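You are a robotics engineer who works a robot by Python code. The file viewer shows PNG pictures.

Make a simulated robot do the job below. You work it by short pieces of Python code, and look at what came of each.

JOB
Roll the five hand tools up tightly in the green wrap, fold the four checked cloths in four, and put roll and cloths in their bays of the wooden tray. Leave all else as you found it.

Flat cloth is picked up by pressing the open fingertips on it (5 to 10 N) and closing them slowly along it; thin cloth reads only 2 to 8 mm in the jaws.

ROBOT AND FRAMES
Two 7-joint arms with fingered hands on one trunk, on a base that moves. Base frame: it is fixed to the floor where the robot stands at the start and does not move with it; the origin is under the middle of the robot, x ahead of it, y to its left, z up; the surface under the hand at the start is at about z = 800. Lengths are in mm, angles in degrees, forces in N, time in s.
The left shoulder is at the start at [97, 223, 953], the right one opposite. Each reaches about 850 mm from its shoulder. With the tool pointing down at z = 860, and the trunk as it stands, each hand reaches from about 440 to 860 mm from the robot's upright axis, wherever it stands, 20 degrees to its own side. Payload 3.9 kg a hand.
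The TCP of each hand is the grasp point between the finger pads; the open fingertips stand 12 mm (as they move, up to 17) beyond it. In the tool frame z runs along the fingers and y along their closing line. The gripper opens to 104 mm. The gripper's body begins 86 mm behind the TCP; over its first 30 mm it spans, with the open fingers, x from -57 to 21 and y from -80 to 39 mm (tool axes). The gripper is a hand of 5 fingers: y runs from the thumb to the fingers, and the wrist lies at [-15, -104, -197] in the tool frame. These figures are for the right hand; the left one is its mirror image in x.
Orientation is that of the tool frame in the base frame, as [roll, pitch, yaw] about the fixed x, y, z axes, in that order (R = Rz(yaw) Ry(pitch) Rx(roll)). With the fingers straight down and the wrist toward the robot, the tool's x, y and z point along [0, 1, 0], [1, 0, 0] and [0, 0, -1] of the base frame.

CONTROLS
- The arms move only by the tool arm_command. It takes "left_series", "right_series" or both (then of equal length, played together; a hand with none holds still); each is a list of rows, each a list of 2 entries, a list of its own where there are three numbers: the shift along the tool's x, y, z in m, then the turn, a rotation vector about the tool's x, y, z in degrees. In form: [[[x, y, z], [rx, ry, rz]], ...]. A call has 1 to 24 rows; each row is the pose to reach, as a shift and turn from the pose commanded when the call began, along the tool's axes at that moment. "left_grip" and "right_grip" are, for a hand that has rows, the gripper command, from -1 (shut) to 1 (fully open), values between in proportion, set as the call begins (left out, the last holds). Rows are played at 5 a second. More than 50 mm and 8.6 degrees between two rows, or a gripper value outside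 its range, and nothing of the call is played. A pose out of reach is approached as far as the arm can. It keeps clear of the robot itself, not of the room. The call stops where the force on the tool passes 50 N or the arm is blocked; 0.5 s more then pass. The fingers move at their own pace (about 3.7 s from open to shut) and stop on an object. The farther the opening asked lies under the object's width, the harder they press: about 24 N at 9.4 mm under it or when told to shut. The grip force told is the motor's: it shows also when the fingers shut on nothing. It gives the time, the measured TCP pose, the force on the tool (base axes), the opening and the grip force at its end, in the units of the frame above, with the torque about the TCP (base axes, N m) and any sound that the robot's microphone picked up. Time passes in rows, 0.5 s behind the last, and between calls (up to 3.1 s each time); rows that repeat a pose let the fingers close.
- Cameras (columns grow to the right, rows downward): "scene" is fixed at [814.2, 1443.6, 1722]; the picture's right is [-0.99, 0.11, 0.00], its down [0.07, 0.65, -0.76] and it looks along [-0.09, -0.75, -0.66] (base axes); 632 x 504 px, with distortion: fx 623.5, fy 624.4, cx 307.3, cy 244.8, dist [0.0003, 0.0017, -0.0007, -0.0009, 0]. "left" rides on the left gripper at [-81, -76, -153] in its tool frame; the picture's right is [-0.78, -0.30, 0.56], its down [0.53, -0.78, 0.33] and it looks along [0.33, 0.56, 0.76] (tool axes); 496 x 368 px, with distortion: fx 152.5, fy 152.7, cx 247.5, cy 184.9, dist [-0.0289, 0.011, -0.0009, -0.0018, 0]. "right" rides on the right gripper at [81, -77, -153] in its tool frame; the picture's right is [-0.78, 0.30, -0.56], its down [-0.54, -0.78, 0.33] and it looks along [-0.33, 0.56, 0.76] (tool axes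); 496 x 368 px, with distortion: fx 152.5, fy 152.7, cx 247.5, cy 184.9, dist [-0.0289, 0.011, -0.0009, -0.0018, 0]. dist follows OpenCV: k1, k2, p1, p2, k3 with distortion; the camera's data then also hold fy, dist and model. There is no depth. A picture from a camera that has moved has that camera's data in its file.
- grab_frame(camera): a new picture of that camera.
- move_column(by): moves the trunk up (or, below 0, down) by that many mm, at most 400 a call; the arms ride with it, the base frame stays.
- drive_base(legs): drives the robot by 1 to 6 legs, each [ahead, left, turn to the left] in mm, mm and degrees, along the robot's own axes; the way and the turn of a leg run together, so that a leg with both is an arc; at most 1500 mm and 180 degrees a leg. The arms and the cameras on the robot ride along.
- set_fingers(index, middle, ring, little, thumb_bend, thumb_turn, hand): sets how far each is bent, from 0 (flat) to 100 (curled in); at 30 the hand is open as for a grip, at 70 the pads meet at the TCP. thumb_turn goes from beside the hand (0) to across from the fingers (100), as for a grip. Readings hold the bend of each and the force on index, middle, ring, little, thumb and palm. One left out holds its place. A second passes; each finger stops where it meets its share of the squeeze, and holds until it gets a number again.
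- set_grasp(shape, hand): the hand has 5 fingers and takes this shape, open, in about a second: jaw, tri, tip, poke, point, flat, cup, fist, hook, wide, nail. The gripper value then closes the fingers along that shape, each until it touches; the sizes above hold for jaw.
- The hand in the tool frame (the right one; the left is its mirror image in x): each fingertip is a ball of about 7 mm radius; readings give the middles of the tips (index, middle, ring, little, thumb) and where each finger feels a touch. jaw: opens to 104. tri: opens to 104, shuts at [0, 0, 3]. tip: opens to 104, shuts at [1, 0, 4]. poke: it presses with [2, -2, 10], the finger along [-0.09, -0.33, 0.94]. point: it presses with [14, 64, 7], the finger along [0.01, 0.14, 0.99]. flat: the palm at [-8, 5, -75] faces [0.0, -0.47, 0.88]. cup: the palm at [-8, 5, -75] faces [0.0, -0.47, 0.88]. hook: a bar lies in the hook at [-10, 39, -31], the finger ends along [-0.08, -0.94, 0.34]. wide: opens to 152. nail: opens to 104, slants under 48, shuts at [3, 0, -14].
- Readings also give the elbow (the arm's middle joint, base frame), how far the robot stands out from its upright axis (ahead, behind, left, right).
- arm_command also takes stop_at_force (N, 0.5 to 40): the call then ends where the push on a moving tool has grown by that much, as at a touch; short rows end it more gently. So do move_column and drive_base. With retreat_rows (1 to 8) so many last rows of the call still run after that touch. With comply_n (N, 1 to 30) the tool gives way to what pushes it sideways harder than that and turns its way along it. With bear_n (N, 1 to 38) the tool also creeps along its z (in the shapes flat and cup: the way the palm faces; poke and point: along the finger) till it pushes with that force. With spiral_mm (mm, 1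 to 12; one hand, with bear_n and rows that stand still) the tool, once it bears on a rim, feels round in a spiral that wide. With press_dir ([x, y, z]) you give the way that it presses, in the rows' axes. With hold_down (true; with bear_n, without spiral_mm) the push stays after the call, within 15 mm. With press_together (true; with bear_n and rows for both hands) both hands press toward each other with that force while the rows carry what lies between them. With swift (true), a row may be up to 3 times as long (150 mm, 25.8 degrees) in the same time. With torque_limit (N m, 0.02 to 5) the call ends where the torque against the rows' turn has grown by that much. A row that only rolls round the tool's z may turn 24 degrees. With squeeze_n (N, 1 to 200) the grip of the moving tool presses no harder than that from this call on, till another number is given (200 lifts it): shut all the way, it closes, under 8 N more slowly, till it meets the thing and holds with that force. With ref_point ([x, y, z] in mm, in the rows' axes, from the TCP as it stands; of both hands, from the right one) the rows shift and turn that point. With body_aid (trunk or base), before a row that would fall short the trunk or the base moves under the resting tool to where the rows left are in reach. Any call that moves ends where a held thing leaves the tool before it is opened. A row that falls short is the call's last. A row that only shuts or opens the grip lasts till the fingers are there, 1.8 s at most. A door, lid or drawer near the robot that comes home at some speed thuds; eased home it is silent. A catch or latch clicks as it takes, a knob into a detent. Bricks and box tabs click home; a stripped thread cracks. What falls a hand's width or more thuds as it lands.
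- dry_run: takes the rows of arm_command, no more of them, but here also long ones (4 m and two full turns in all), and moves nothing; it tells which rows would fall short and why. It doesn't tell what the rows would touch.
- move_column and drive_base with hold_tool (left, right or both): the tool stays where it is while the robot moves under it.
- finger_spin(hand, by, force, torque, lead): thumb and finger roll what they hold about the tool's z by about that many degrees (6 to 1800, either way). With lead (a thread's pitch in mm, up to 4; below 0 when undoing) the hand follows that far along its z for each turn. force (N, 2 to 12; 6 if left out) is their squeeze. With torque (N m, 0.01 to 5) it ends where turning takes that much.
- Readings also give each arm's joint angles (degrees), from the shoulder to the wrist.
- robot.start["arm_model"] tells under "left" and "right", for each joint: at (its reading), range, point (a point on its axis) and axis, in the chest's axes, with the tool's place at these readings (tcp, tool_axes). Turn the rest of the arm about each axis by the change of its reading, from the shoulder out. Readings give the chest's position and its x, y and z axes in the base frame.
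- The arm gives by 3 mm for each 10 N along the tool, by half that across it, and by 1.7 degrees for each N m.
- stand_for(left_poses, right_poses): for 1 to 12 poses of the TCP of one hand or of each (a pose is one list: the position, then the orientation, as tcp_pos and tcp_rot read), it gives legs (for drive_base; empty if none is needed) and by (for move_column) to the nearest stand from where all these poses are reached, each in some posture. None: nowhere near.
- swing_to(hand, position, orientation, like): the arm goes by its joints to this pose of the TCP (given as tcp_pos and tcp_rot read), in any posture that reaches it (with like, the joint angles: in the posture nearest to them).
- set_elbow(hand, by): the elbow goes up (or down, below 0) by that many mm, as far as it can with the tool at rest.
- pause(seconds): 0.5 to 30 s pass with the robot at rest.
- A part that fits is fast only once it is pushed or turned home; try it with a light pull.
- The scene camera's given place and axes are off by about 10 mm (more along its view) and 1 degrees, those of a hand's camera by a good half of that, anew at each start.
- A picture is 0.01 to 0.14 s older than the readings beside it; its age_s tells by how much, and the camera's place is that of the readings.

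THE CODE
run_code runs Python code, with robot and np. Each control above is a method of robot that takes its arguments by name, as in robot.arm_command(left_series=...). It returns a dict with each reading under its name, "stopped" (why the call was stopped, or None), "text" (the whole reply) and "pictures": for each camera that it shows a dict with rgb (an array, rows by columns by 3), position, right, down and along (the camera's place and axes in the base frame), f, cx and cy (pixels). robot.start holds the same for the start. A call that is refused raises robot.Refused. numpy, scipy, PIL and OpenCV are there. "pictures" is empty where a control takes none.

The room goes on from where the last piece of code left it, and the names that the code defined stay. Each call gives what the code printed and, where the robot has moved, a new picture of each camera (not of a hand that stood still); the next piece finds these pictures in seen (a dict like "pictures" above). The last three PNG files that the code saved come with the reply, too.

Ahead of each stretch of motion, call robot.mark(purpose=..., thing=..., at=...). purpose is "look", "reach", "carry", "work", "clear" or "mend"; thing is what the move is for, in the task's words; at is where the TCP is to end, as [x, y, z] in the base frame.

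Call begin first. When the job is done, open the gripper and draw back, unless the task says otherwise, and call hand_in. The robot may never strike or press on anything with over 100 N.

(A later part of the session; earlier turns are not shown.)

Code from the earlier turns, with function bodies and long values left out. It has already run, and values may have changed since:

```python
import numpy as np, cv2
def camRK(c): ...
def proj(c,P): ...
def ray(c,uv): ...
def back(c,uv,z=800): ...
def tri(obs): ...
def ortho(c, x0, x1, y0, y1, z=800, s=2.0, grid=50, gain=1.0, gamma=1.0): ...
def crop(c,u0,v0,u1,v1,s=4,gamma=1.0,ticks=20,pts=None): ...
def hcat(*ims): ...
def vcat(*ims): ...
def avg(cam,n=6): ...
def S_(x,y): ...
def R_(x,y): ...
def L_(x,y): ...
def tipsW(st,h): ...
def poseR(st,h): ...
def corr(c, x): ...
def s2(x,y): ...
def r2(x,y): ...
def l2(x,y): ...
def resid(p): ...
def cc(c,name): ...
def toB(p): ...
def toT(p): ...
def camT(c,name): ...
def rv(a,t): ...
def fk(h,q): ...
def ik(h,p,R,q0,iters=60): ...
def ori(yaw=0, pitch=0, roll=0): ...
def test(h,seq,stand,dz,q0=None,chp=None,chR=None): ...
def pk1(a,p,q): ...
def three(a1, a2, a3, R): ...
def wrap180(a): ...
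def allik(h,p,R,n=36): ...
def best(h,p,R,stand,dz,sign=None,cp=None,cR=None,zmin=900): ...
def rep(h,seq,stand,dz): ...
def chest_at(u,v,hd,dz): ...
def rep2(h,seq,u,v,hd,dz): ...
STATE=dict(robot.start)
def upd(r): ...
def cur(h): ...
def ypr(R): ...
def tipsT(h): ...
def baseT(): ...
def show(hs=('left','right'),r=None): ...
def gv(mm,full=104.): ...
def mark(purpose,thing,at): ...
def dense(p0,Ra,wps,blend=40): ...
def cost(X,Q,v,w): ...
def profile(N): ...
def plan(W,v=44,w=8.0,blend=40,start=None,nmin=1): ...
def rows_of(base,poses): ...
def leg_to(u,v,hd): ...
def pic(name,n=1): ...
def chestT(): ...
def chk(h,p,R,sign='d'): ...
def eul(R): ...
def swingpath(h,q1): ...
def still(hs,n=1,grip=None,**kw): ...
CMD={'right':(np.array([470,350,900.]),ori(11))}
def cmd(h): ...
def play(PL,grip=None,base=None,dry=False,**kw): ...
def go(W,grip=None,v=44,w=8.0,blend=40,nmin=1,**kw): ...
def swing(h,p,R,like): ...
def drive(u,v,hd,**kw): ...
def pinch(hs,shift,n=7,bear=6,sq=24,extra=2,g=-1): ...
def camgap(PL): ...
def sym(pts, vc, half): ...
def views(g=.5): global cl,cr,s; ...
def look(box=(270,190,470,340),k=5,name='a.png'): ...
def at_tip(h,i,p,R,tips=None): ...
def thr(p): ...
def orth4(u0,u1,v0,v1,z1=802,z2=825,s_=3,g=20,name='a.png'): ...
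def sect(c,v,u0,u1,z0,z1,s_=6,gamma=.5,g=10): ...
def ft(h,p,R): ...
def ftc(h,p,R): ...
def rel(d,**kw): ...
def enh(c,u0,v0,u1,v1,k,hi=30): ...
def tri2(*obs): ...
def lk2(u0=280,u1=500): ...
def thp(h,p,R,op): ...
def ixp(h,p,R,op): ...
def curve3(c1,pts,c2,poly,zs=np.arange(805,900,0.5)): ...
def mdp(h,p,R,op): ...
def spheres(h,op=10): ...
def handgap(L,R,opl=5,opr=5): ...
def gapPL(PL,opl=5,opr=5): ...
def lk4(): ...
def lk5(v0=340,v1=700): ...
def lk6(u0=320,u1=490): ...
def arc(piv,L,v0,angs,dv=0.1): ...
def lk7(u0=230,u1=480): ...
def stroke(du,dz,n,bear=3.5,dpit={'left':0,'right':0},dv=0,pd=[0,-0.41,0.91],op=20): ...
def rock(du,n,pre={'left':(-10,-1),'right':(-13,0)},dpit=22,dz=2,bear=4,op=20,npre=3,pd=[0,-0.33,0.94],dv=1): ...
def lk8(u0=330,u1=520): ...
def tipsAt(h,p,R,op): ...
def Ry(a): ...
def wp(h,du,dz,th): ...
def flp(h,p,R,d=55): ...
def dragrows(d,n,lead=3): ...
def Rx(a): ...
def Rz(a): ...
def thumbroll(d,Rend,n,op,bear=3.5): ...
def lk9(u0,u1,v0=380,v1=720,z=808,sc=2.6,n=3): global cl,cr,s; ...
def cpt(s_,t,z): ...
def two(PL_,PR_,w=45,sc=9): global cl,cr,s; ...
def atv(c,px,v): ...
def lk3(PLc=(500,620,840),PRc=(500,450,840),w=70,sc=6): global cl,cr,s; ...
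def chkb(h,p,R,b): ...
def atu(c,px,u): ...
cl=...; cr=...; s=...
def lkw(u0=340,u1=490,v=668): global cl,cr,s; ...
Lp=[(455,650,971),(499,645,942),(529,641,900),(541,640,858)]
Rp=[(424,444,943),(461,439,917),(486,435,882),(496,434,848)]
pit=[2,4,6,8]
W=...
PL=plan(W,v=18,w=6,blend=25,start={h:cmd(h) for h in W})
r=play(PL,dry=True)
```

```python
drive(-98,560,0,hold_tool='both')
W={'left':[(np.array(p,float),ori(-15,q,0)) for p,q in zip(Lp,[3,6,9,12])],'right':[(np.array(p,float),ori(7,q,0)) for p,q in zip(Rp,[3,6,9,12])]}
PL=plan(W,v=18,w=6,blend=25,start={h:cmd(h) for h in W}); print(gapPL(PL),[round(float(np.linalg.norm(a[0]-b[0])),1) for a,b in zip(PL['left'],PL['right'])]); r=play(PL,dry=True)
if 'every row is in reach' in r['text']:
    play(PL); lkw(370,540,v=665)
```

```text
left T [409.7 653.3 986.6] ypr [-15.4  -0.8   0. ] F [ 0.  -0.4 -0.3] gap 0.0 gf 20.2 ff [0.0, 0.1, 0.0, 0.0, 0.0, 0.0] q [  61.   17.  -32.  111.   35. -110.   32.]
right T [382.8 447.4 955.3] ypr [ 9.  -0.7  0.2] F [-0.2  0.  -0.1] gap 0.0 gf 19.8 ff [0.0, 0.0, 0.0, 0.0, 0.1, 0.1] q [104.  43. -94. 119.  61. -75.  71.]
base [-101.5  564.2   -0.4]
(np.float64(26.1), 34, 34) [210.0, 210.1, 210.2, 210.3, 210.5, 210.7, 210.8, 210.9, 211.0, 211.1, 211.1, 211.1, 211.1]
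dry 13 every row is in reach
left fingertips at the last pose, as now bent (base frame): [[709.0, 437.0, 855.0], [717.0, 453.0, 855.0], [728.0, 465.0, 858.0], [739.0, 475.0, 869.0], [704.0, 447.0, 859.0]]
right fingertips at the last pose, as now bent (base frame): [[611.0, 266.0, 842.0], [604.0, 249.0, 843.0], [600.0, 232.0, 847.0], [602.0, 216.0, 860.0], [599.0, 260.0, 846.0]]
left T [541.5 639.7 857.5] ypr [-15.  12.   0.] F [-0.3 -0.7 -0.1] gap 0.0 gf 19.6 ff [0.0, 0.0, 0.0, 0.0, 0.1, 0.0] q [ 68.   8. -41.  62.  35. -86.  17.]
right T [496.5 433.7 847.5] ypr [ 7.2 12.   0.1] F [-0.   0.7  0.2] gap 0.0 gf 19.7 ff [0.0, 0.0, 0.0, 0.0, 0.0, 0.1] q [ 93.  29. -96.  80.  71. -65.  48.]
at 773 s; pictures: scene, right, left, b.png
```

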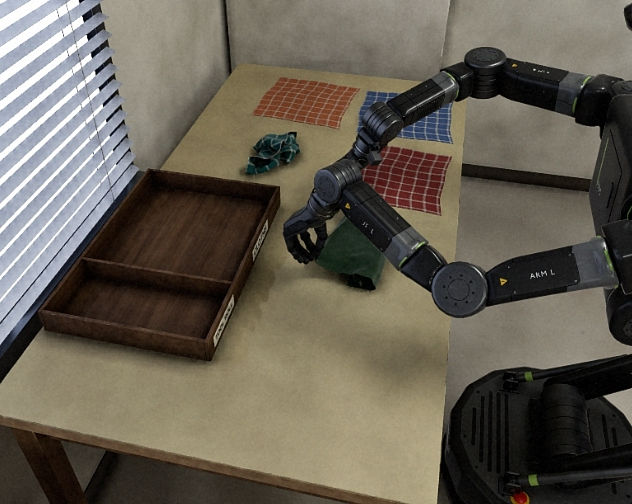

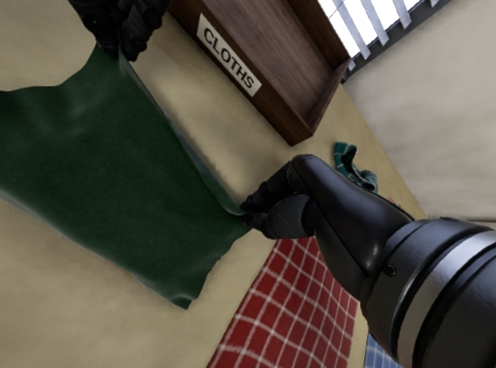

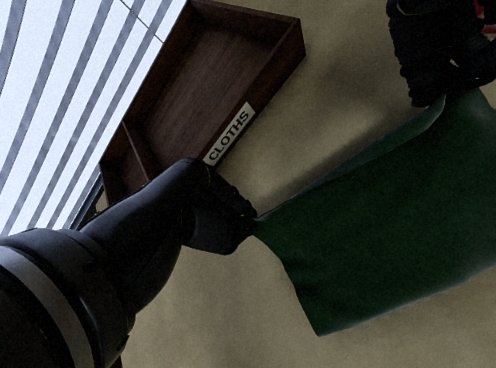

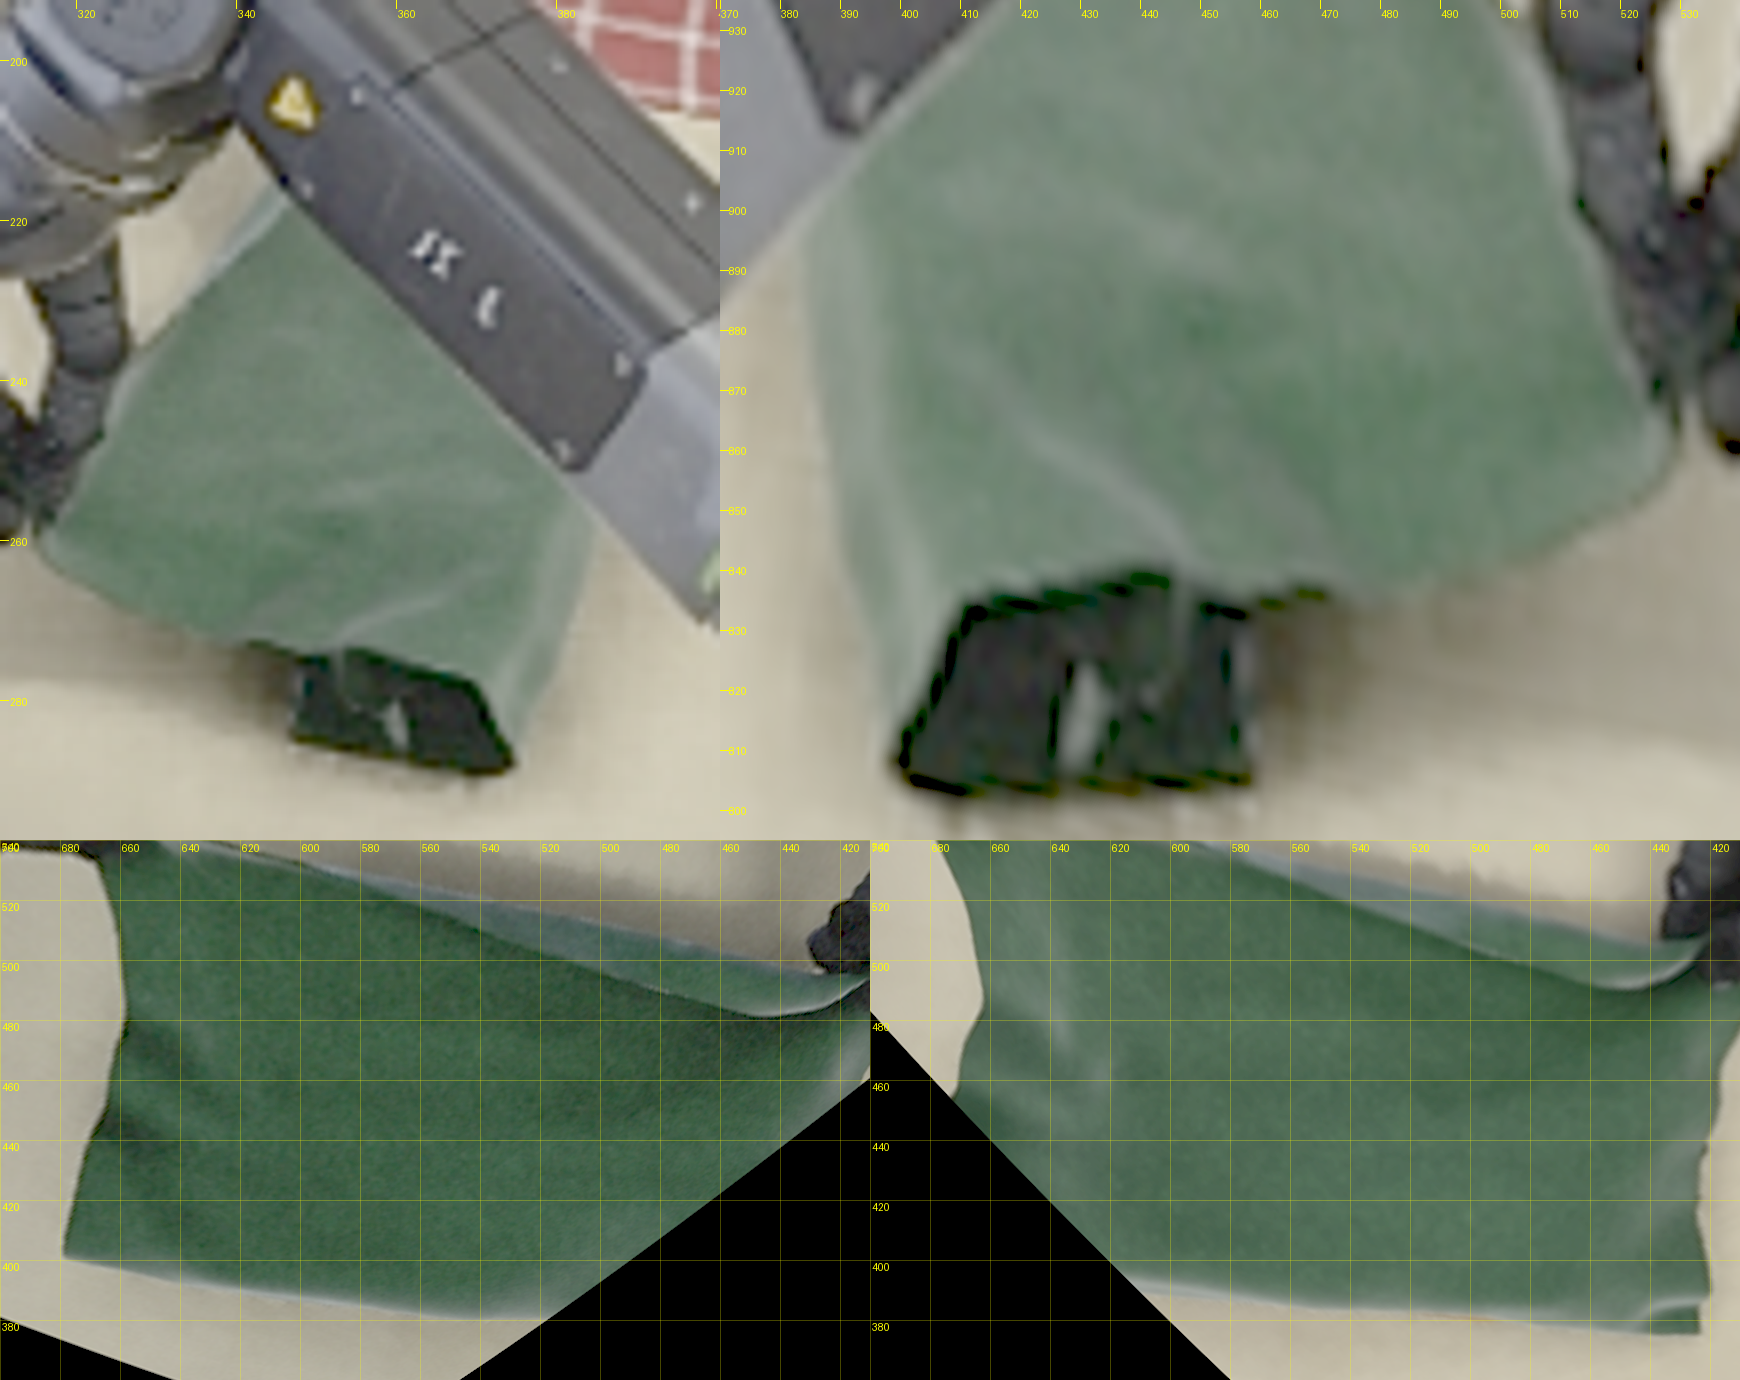

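```python
W={'left':[(np.array([548,639,836.]),ori(-15,17,0)),(np.array([546,639,817.]),ori(-15,20,0))],'right':[(np.array([503,433,832.]),ori(7,17,0)),(np.array([501,433,816.]),ori(7,20,0))]}
PL=plan(W,v=12,w=5,blend=10,start={h:cmd(h) for h in W}); print(gapPL(PL)); r=play(PL,dry=True)
if 'every row is in reach' in r['text']:
    play(PL); print(tipsT('left'),tipsT('right')); lkw(370,560,v=665)
```

```text
(np.float64(17.0), 34, 34)
dry 5 every row is in reach
left fingertips at the last pose, as now bent (base frame): [[713.0, 434.0, 814.0], [721.0, 451.0, 815.0], [733.0, 462.0, 817.0], [745.0, 472.0, 828.0], [709.0, 445.0, 820.0]]
right fingertips at the last pose, as now bent (base frame): [[615.0, 263.0, 810.0], [608.0, 246.0, 811.0], [605.0, 230.0, 815.0], [608.0, 214.0, 828.0], [604.0, 257.0, 815.0]]
left T [546.7 639.1 816.8] ypr [-14.9  19.9   0.3] F [-0.5 -0.5 -0.1] gap 0.0 gf 20.3 ff [0.0, 0.0, 0.0, 0.0, 0.0, 0.1] q [ 72.   2. -42.  44.  36. -83.  11.]
right T [501.5 433.1 815.3] ypr [ 7.2 19.8 -0.2] F [0.4 0.5 0.8] gap 0.0 gf 20.0 ff [0.1, 0.0, 0.0, 0.1, 0.0, 0.0] q [ 89.  24. -95.  67.  77. -67.  39.]
[[545.1 633.7 813.5]
 [546.1 652.  814.9]
 [553.8 665.9 817.1]
 [562.3 679.  828.5]
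 [537.1 640.8 819.1]] [[503.2 440.1 809.4]
 [502.  421.8 810.5]
 [504.8 404.8 815. ]
 [513.8 391.3 826.7]
 [495.6 431.  814.2]]
at 774 s; pictures: scene, right, left, b.png
```

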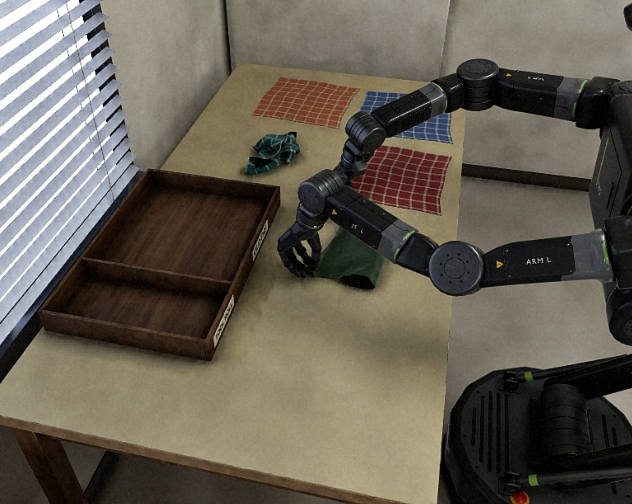

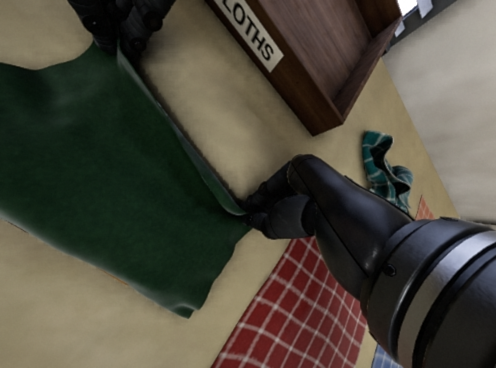

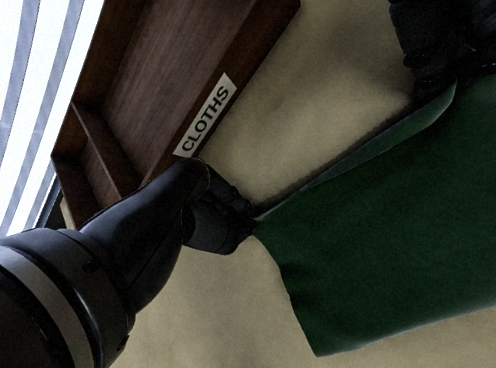

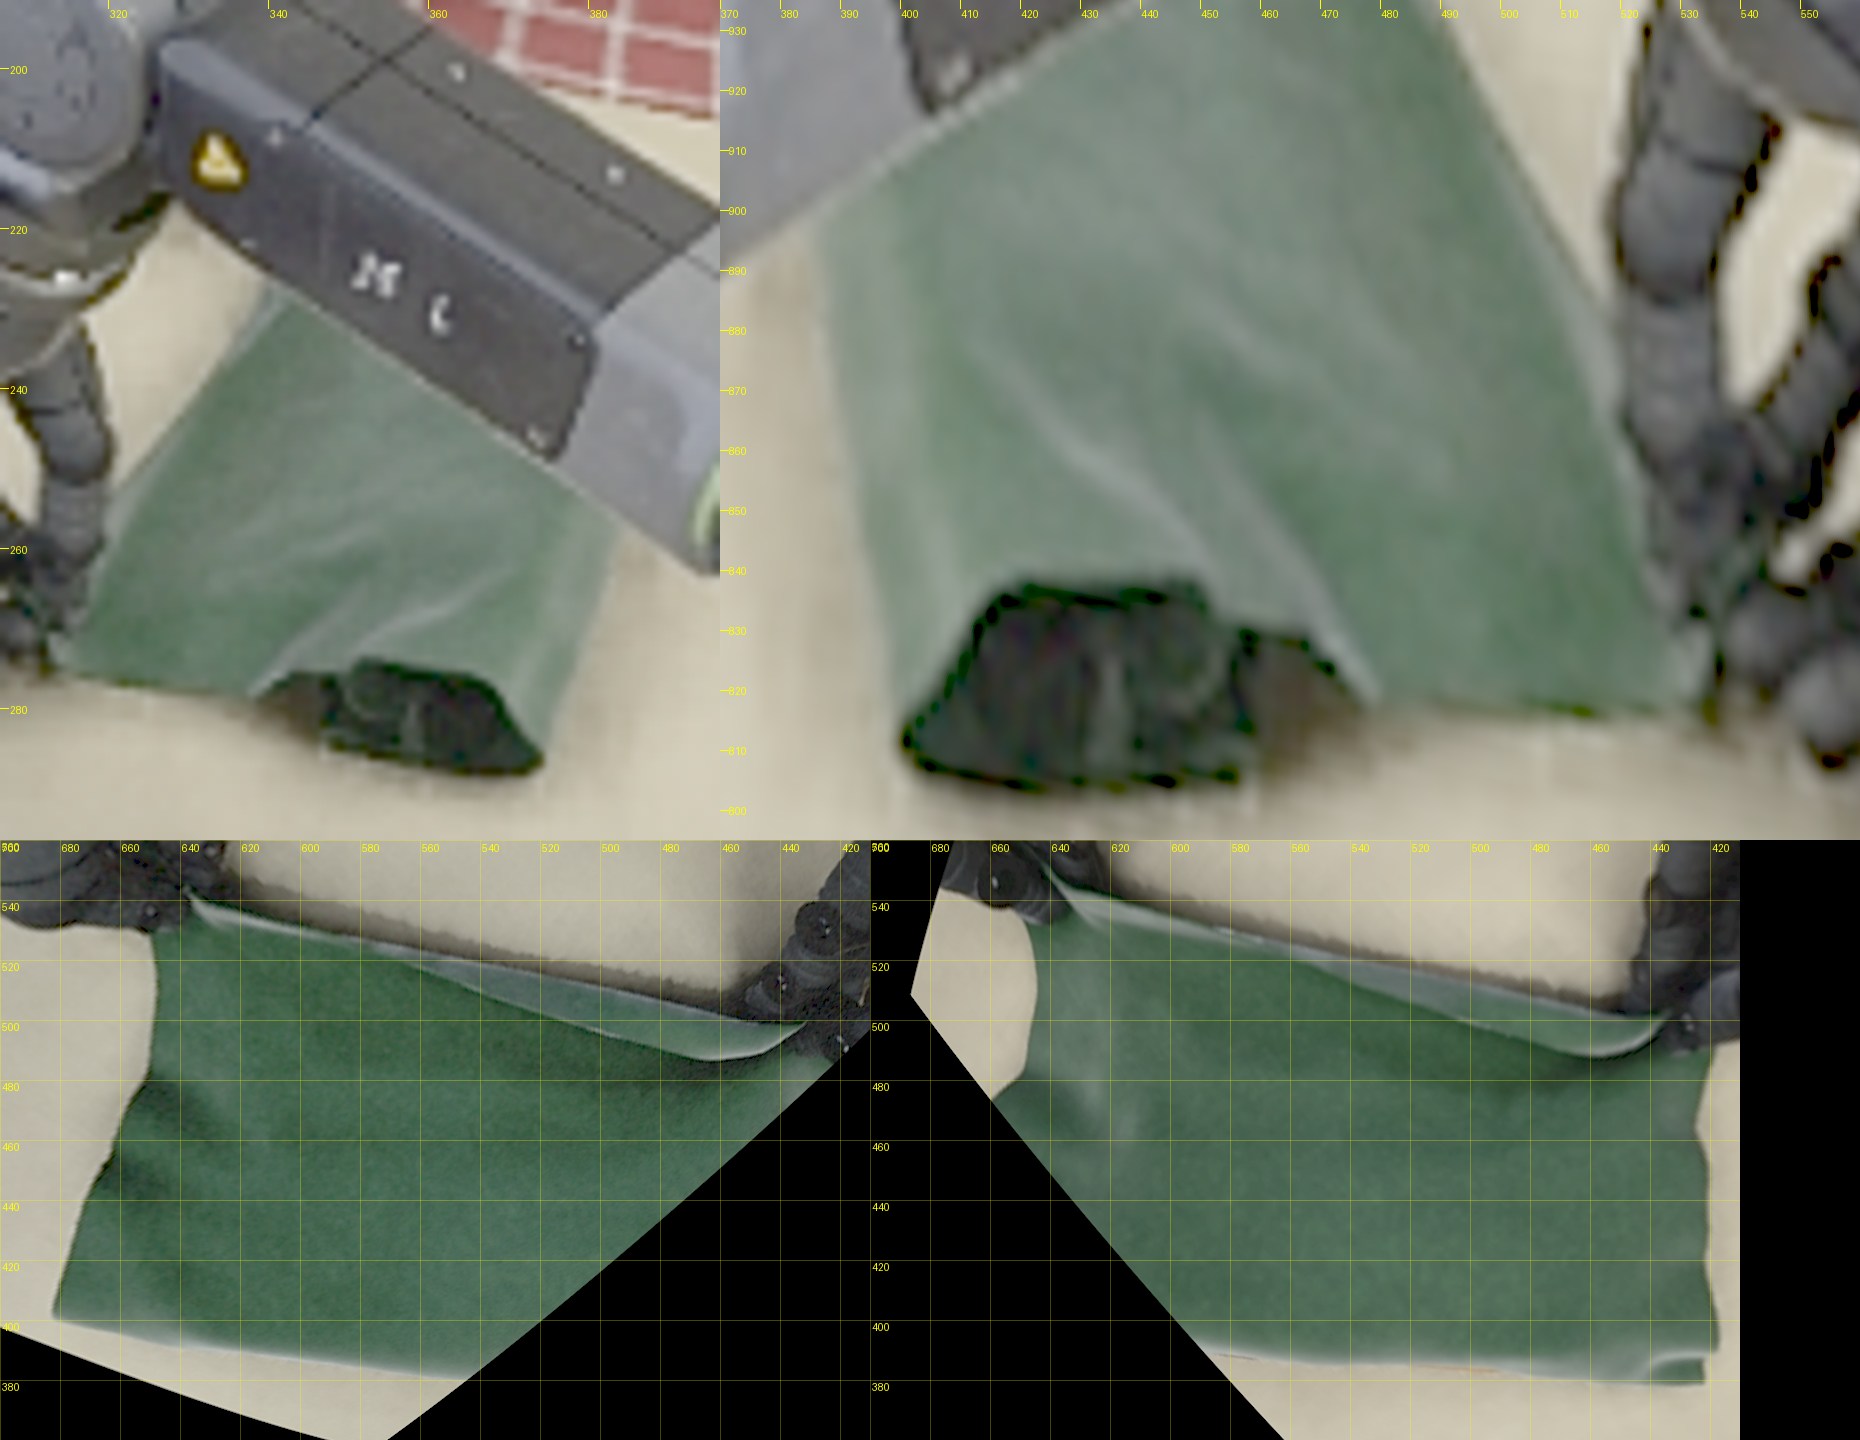

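```python
mark('clear','let go of the wrap',[560,700,880])
pl,Rl=cmd('left'); pr,Rr=cmd('right')
n=3
PL={'left':[(pl+np.array([8,-2,3.])*(i+1)/n,Rl) for i in range(n)],'right':[(pr+np.array([9,1,5.])*(i+1)/n,Rr) for i in range(n)]}
play(PL,grip={'left':gv(18),'right':gv(20)})
pl,Rl=cmd('left'); pr,Rr=cmd('right')
Rc=ori(-5.5,-1,0)
W={'left':[(pl+[10,2,30],Rl),(np.array([520,760,890.]),ori(-30,-5,-5))],'right':[(pr+[16,0,14],ori(7,12,0)),(pr+[12,6,52],ori(4,6,0)),(np.array([416,552,880.]),Rc)]}
PL=plan(W,v=36,blend=20,start={h:cmd(h) for h in W}); print(gapPL(PL,20,60)); r=play(PL,dry=True)
if 'every row is in reach' in r['text']:
    mark('reach','take the roll to tuck its tail under',[416,552,880])
    play(PL); lkw(370,560,v=665)
```

```text
left T [554.4 637.1 819.1] ypr [-14.9  19.9   0.3] F [0.1 0.4 0. ] gap 18.5 gf 0.1 ff [0.1, 0.1, 0.0, 0.1, 0.0, 0.0] q [ 74.   1. -42.  39.  36. -82.  10.]
right T [510.8 433.8 821.3] ypr [ 7.2 19.7 -0.2] F [ 0.1 -0.2  0.6] gap 21.7 gf 0.0 ff [0.0, 0.0, 0.1, 0.0, 0.0, 0.0] q [ 90.  22. -96.  64.  79. -67.  37.]
(np.float64(21.2), 34, 34)
dry 8 every row is in reach
left fingertips at the last pose, as now bent (base frame): [[736.0, 545.0, 888.0], [749.0, 557.0, 886.0], [762.0, 567.0, 889.0], [774.0, 578.0, 900.0], [719.0, 574.0, 885.0]]
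right fingertips at the last pose, as now bent (base frame): [[585.0, 395.0, 876.0], [578.0, 380.0, 876.0], [571.0, 364.0, 880.0], [567.0, 349.0, 892.0], [549.0, 404.0, 877.0]]
left T [520.6 759.9 890.1] ypr [-29.9  -4.8  -5.2] F [ 0.1 -0.3  0.2] gap 17.8 gf 0.1 ff [0.1, 0.0, 0.0, 0.0, 0.0, 0.0] q [ 55.  29. -26.  82.  54. -77.  -5.]
right T [416.4 552.9 879.9] ypr [-5.5 -0.8  0. ] F [-0.3 -0.8 -0.2] gap 21.3 gf 0.0 ff [0.1, 0.0, 0.0, 0.0, 0.0, 0.0] q [ 95.  18. -98. 102.  51. -83.  94.]
at 778 s; pictures: scene, right, left, b.png
```

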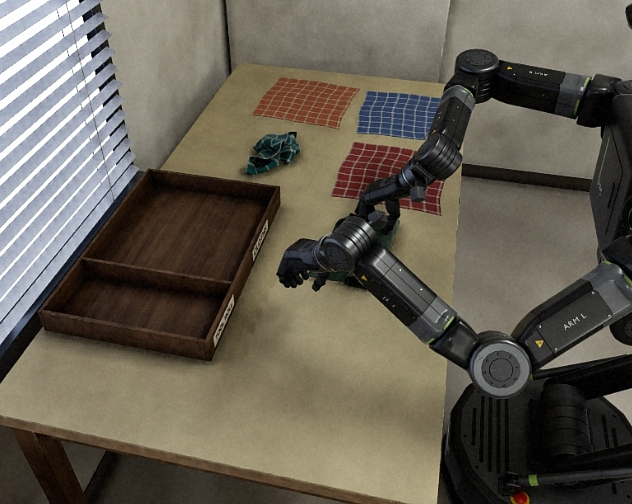

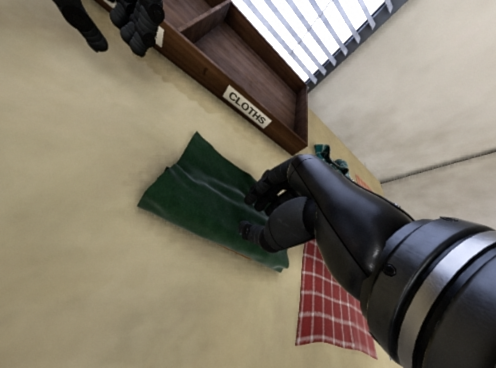

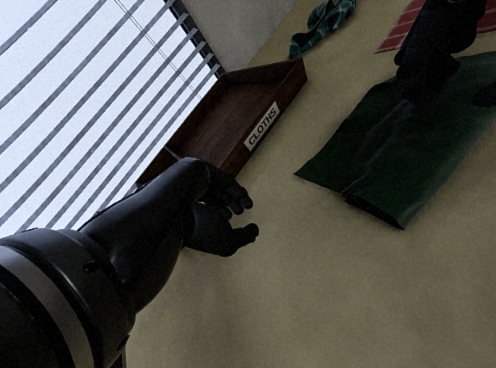

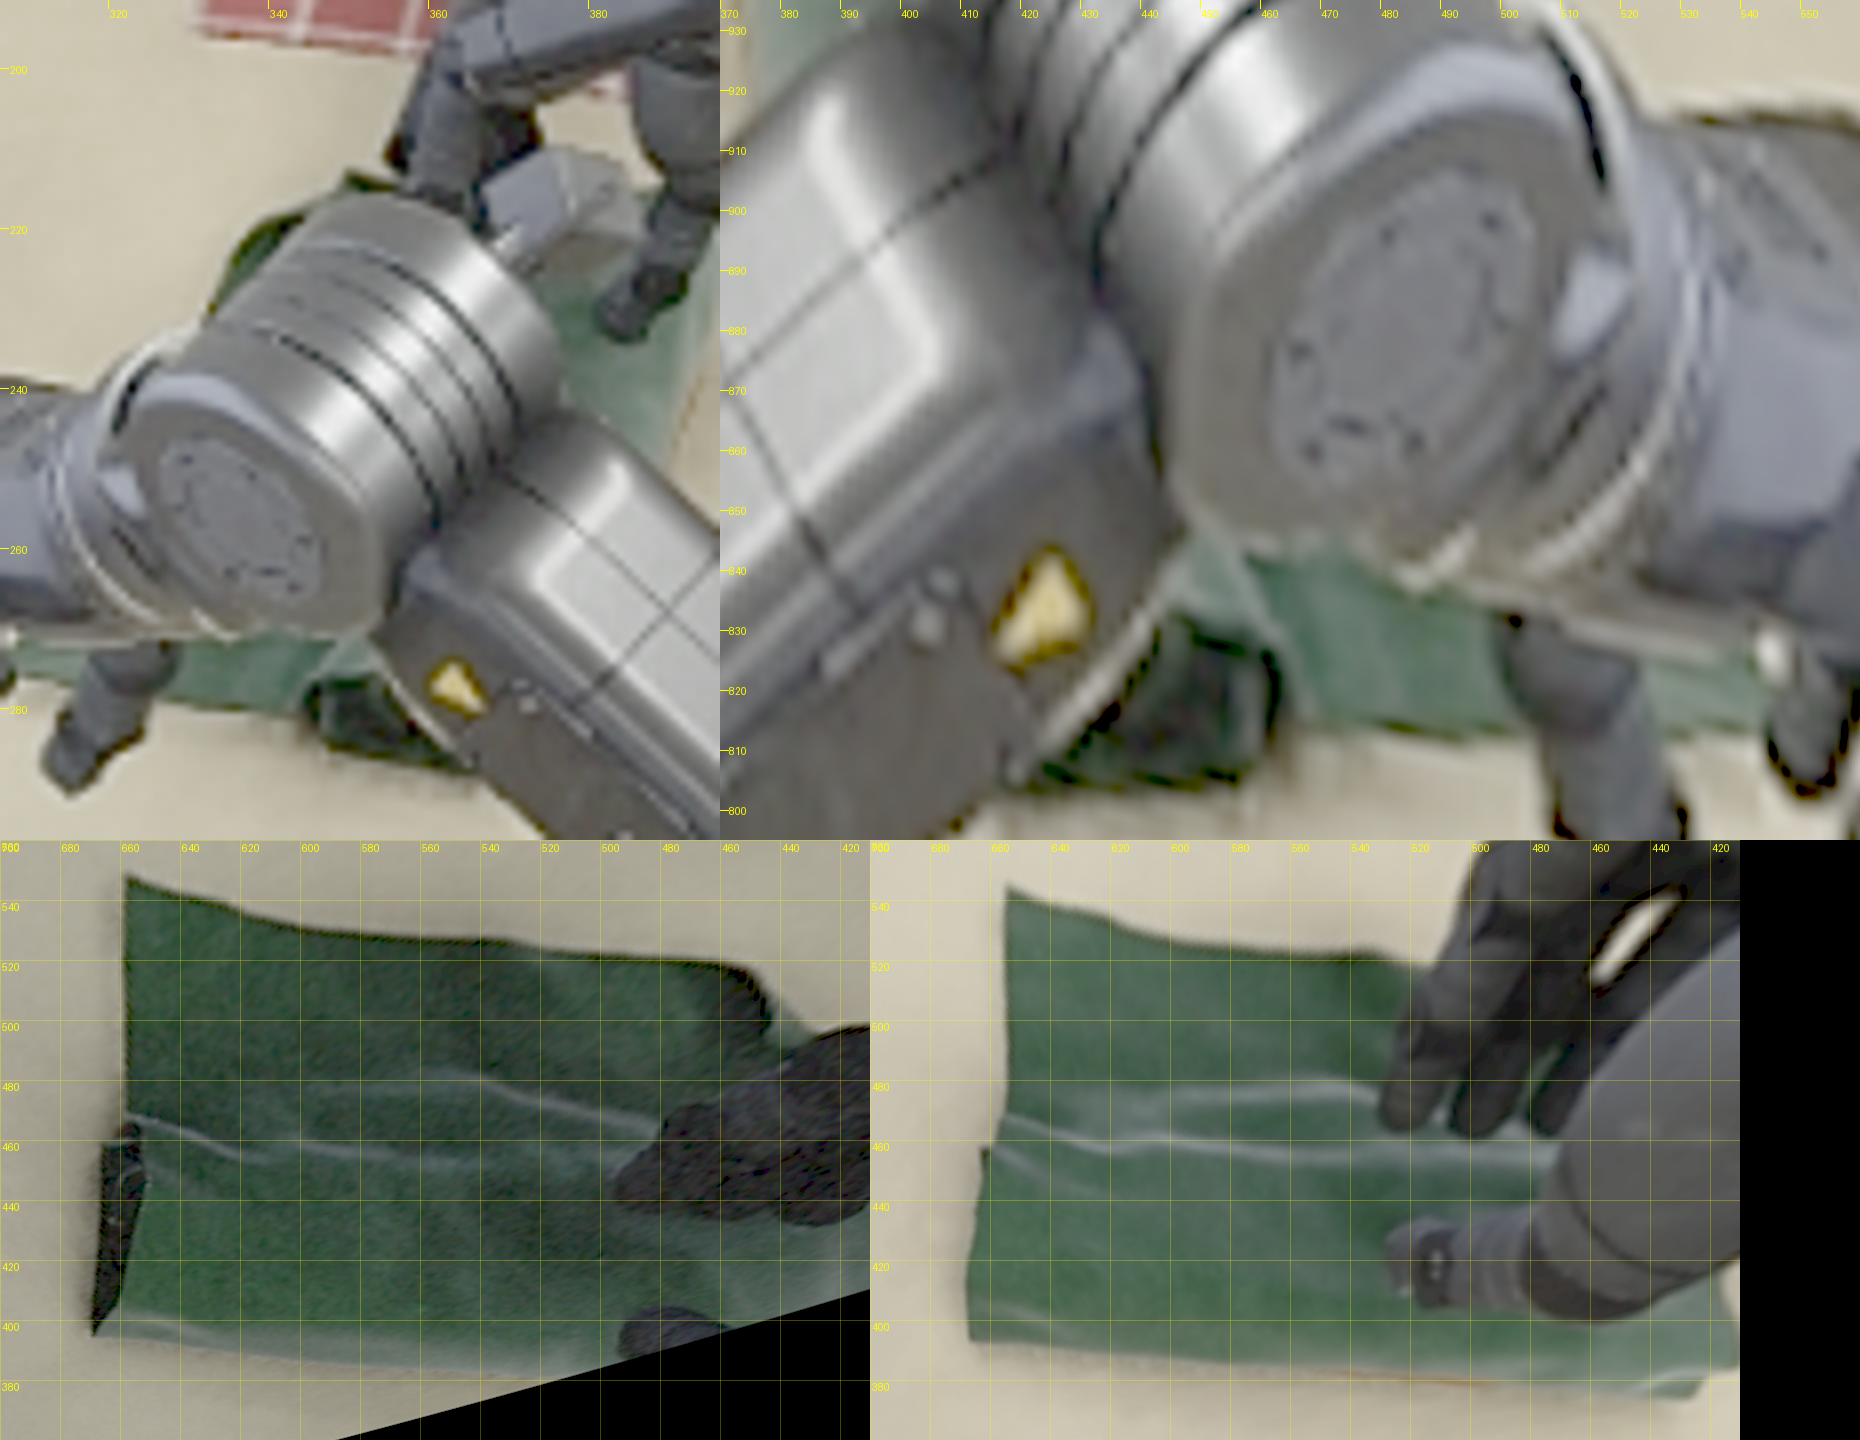

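```python
pg=np.array([418,554,815.])
go({'right':[(pg+[0,0,40],Rc)]},grip={'right':gv(78)},nmin=6)
go({'right':[(pg,Rc)]},v=14,stop_at_force=5)
print(tipsT('right'))
CMD.pop('right',None)
mark('work','tuck the tail under the roll',pg)
still(['right'],10,{'right':gv(26)},bear_n=3,squeeze_n=10); CMD.pop('right',None)
print(tipsT('right'))
def lkr(u0=350,u1=540,v=665,v0=410,v1=700,zo=815):
    global s,cl,cr
    s=pic('scene',6); cl=pic('left',6); cr=pic('right',6)
    vcat(hcat(sect(cl,v,u0,u1,795,915,s_=4.6,gamma=.36),sect(s,v,u0,u1,795,915,s_=4.6,gamma=.4)),hcat(ortho(cl,u0,u1,v0,v1,z=zo,s=3,gamma=.4,grid=20),ortho(cr,u0,u1,v0,v1,z=zo,s=3,gamma=.45,grid=20))).save('b.png')
lkr()
```

```text
right T [418.2 554.3 855.5] ypr [-5.5 -0.8  0. ] F [-0.1 -0.8 -0.3] gap 76.6 gf 0.1 ff [0.0, 0.0, 0.1, 0.0, 0.0, 0.0] q [  94.   18. -100.  100.   48.  -81.   95.]
right T [418.8 554.4 814.9] ypr [-5.5 -0.9 -0.1] F [ 0.4 -0.8  0.3] gap 77.3 gf 0.1 ff [0.0, 0.0, 0.1, 0.0, 0.0, 0.0] q [  90.   17. -104.   98.   44.  -78.   97.]
[[464.9 556.6 811.3]
 [465.  538.9 812.1]
 [461.9 522.3 815.2]
 [459.7 508.  830.5]
 [372.  558.8 811.2]]
right T [418.9 554.  812.7] ypr [-5.4 -0.9 -0.1] F [ 1.1 -0.4  2.6] gap 24.8 gf 0.7 ff [0.0, 0.1, 0.0, 0.0, 1.5, 0.0] q [  90.   17. -104.   98.   44.  -78.   97.]
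[[437.5 557.4 809. ]
 [436.9 541.2 809.4]
 [442.5 524.  812.7]
 [429.2 509.6 825. ]
 [396.1 557.8 809.1]]
at 786 s; pictures: scene, right, b.png
```

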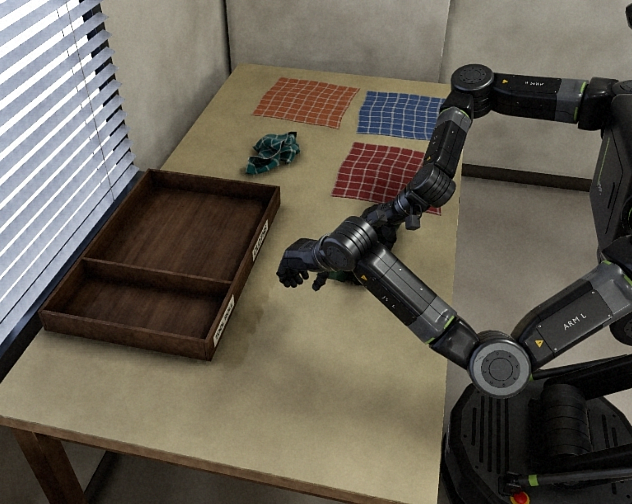

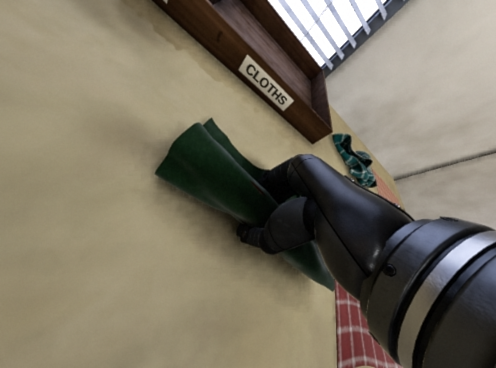

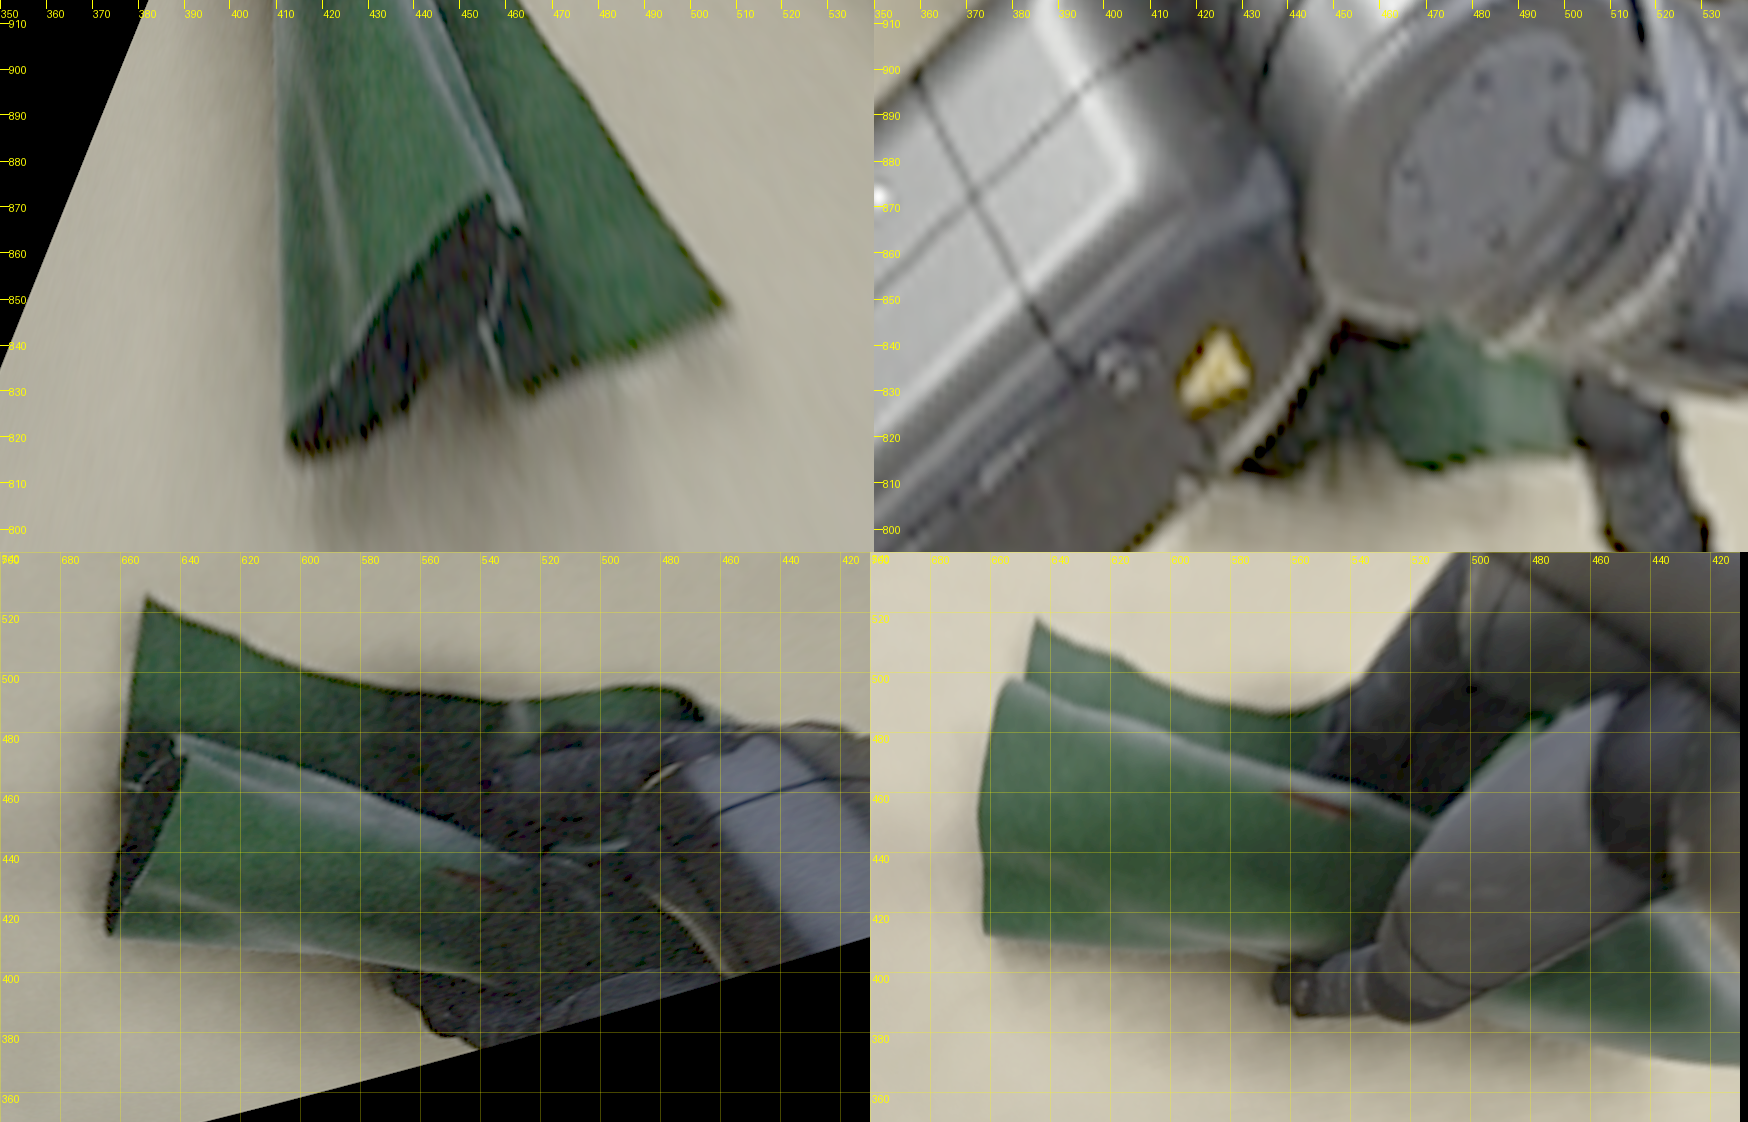

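```python
still(['right'],5,{'right':gv(11)},bear_n=2.5,squeeze_n=7); CMD.pop('right',None)
print(tipsT('right'),STATE['right_fingertips'])
lkr()
```

```text
right T [418.8 553.8 812.7] ypr [-5.4 -0.9 -0.2] F [ 0.9 -0.3  2.7] gap 22.8 gf 7.2 ff [0.0, 0.1, 0.0, 0.0, 2.0, 0.1] q [  90.   17. -104.   98.   44.  -78.   97.]
[[436.9 558.  809.2]
 [435.9 540.9 808.9]
 [440.2 524.  812.9]
 [428.3 509.6 825.7]
 [398.  555.7 809.4]] [[5.9, 17.6, 3.8], [-11.2, 18.2, 4.1], [-27.7, 24.2, 0.3], [-43.2, 13.9, -12.6], [-0.1, -20.9, 3.0]]
at 788 s; pictures: scene, b.png
```

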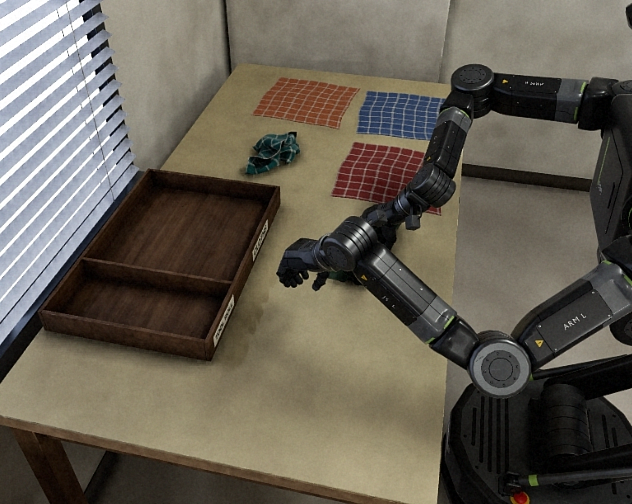

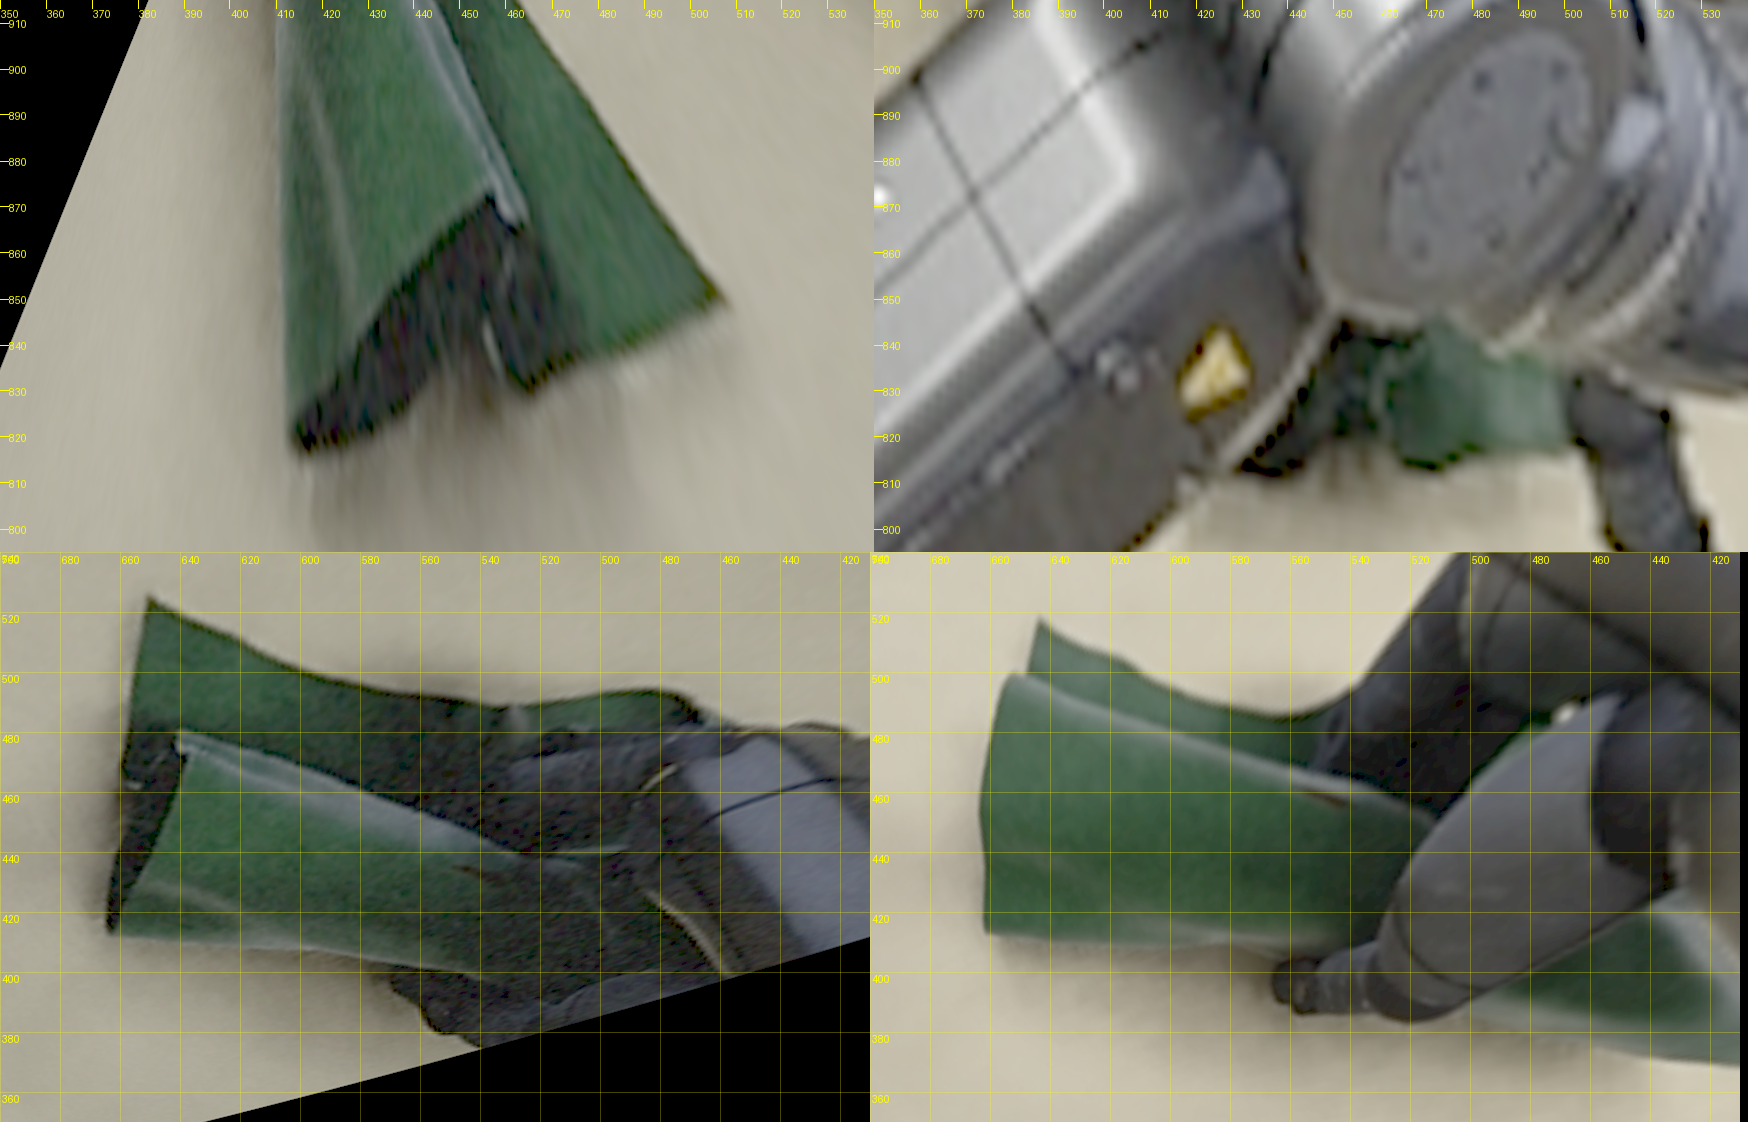

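```python
p,R=cur('right')
go({'right':[(p+[-4,0,68],R)]},v=14)
print(STATE['right_fingertips'])
lkr(340,530,zo=880)
vcat(hcat(crop(cl,290,30,496,260,s=4,gamma=.38,ticks=0),crop(cr,110,80,360,320,s=3.6,gamma=.45,ticks=0))).save('c.png')
```

```text
right T [414.3 553.5 879.6] ypr [-5.5 -0.8  0. ] F [-0.  -0.9 -2.1] gap 22.8 gf 7.4 ff [0.0, 0.0, 0.1, 0.0, 1.7, 0.0] q [ 96.  18. -99. 102.  51. -83.  94.]
[[6.0, 16.1, 3.9], [-11.9, 17.5, 4.0], [-27.2, 23.0, -0.4], [-43.0, 12.7, -11.8], [-0.1, -20.9, 3.0]]
at 791 s; pictures: scene, right, b.png, c.png
```

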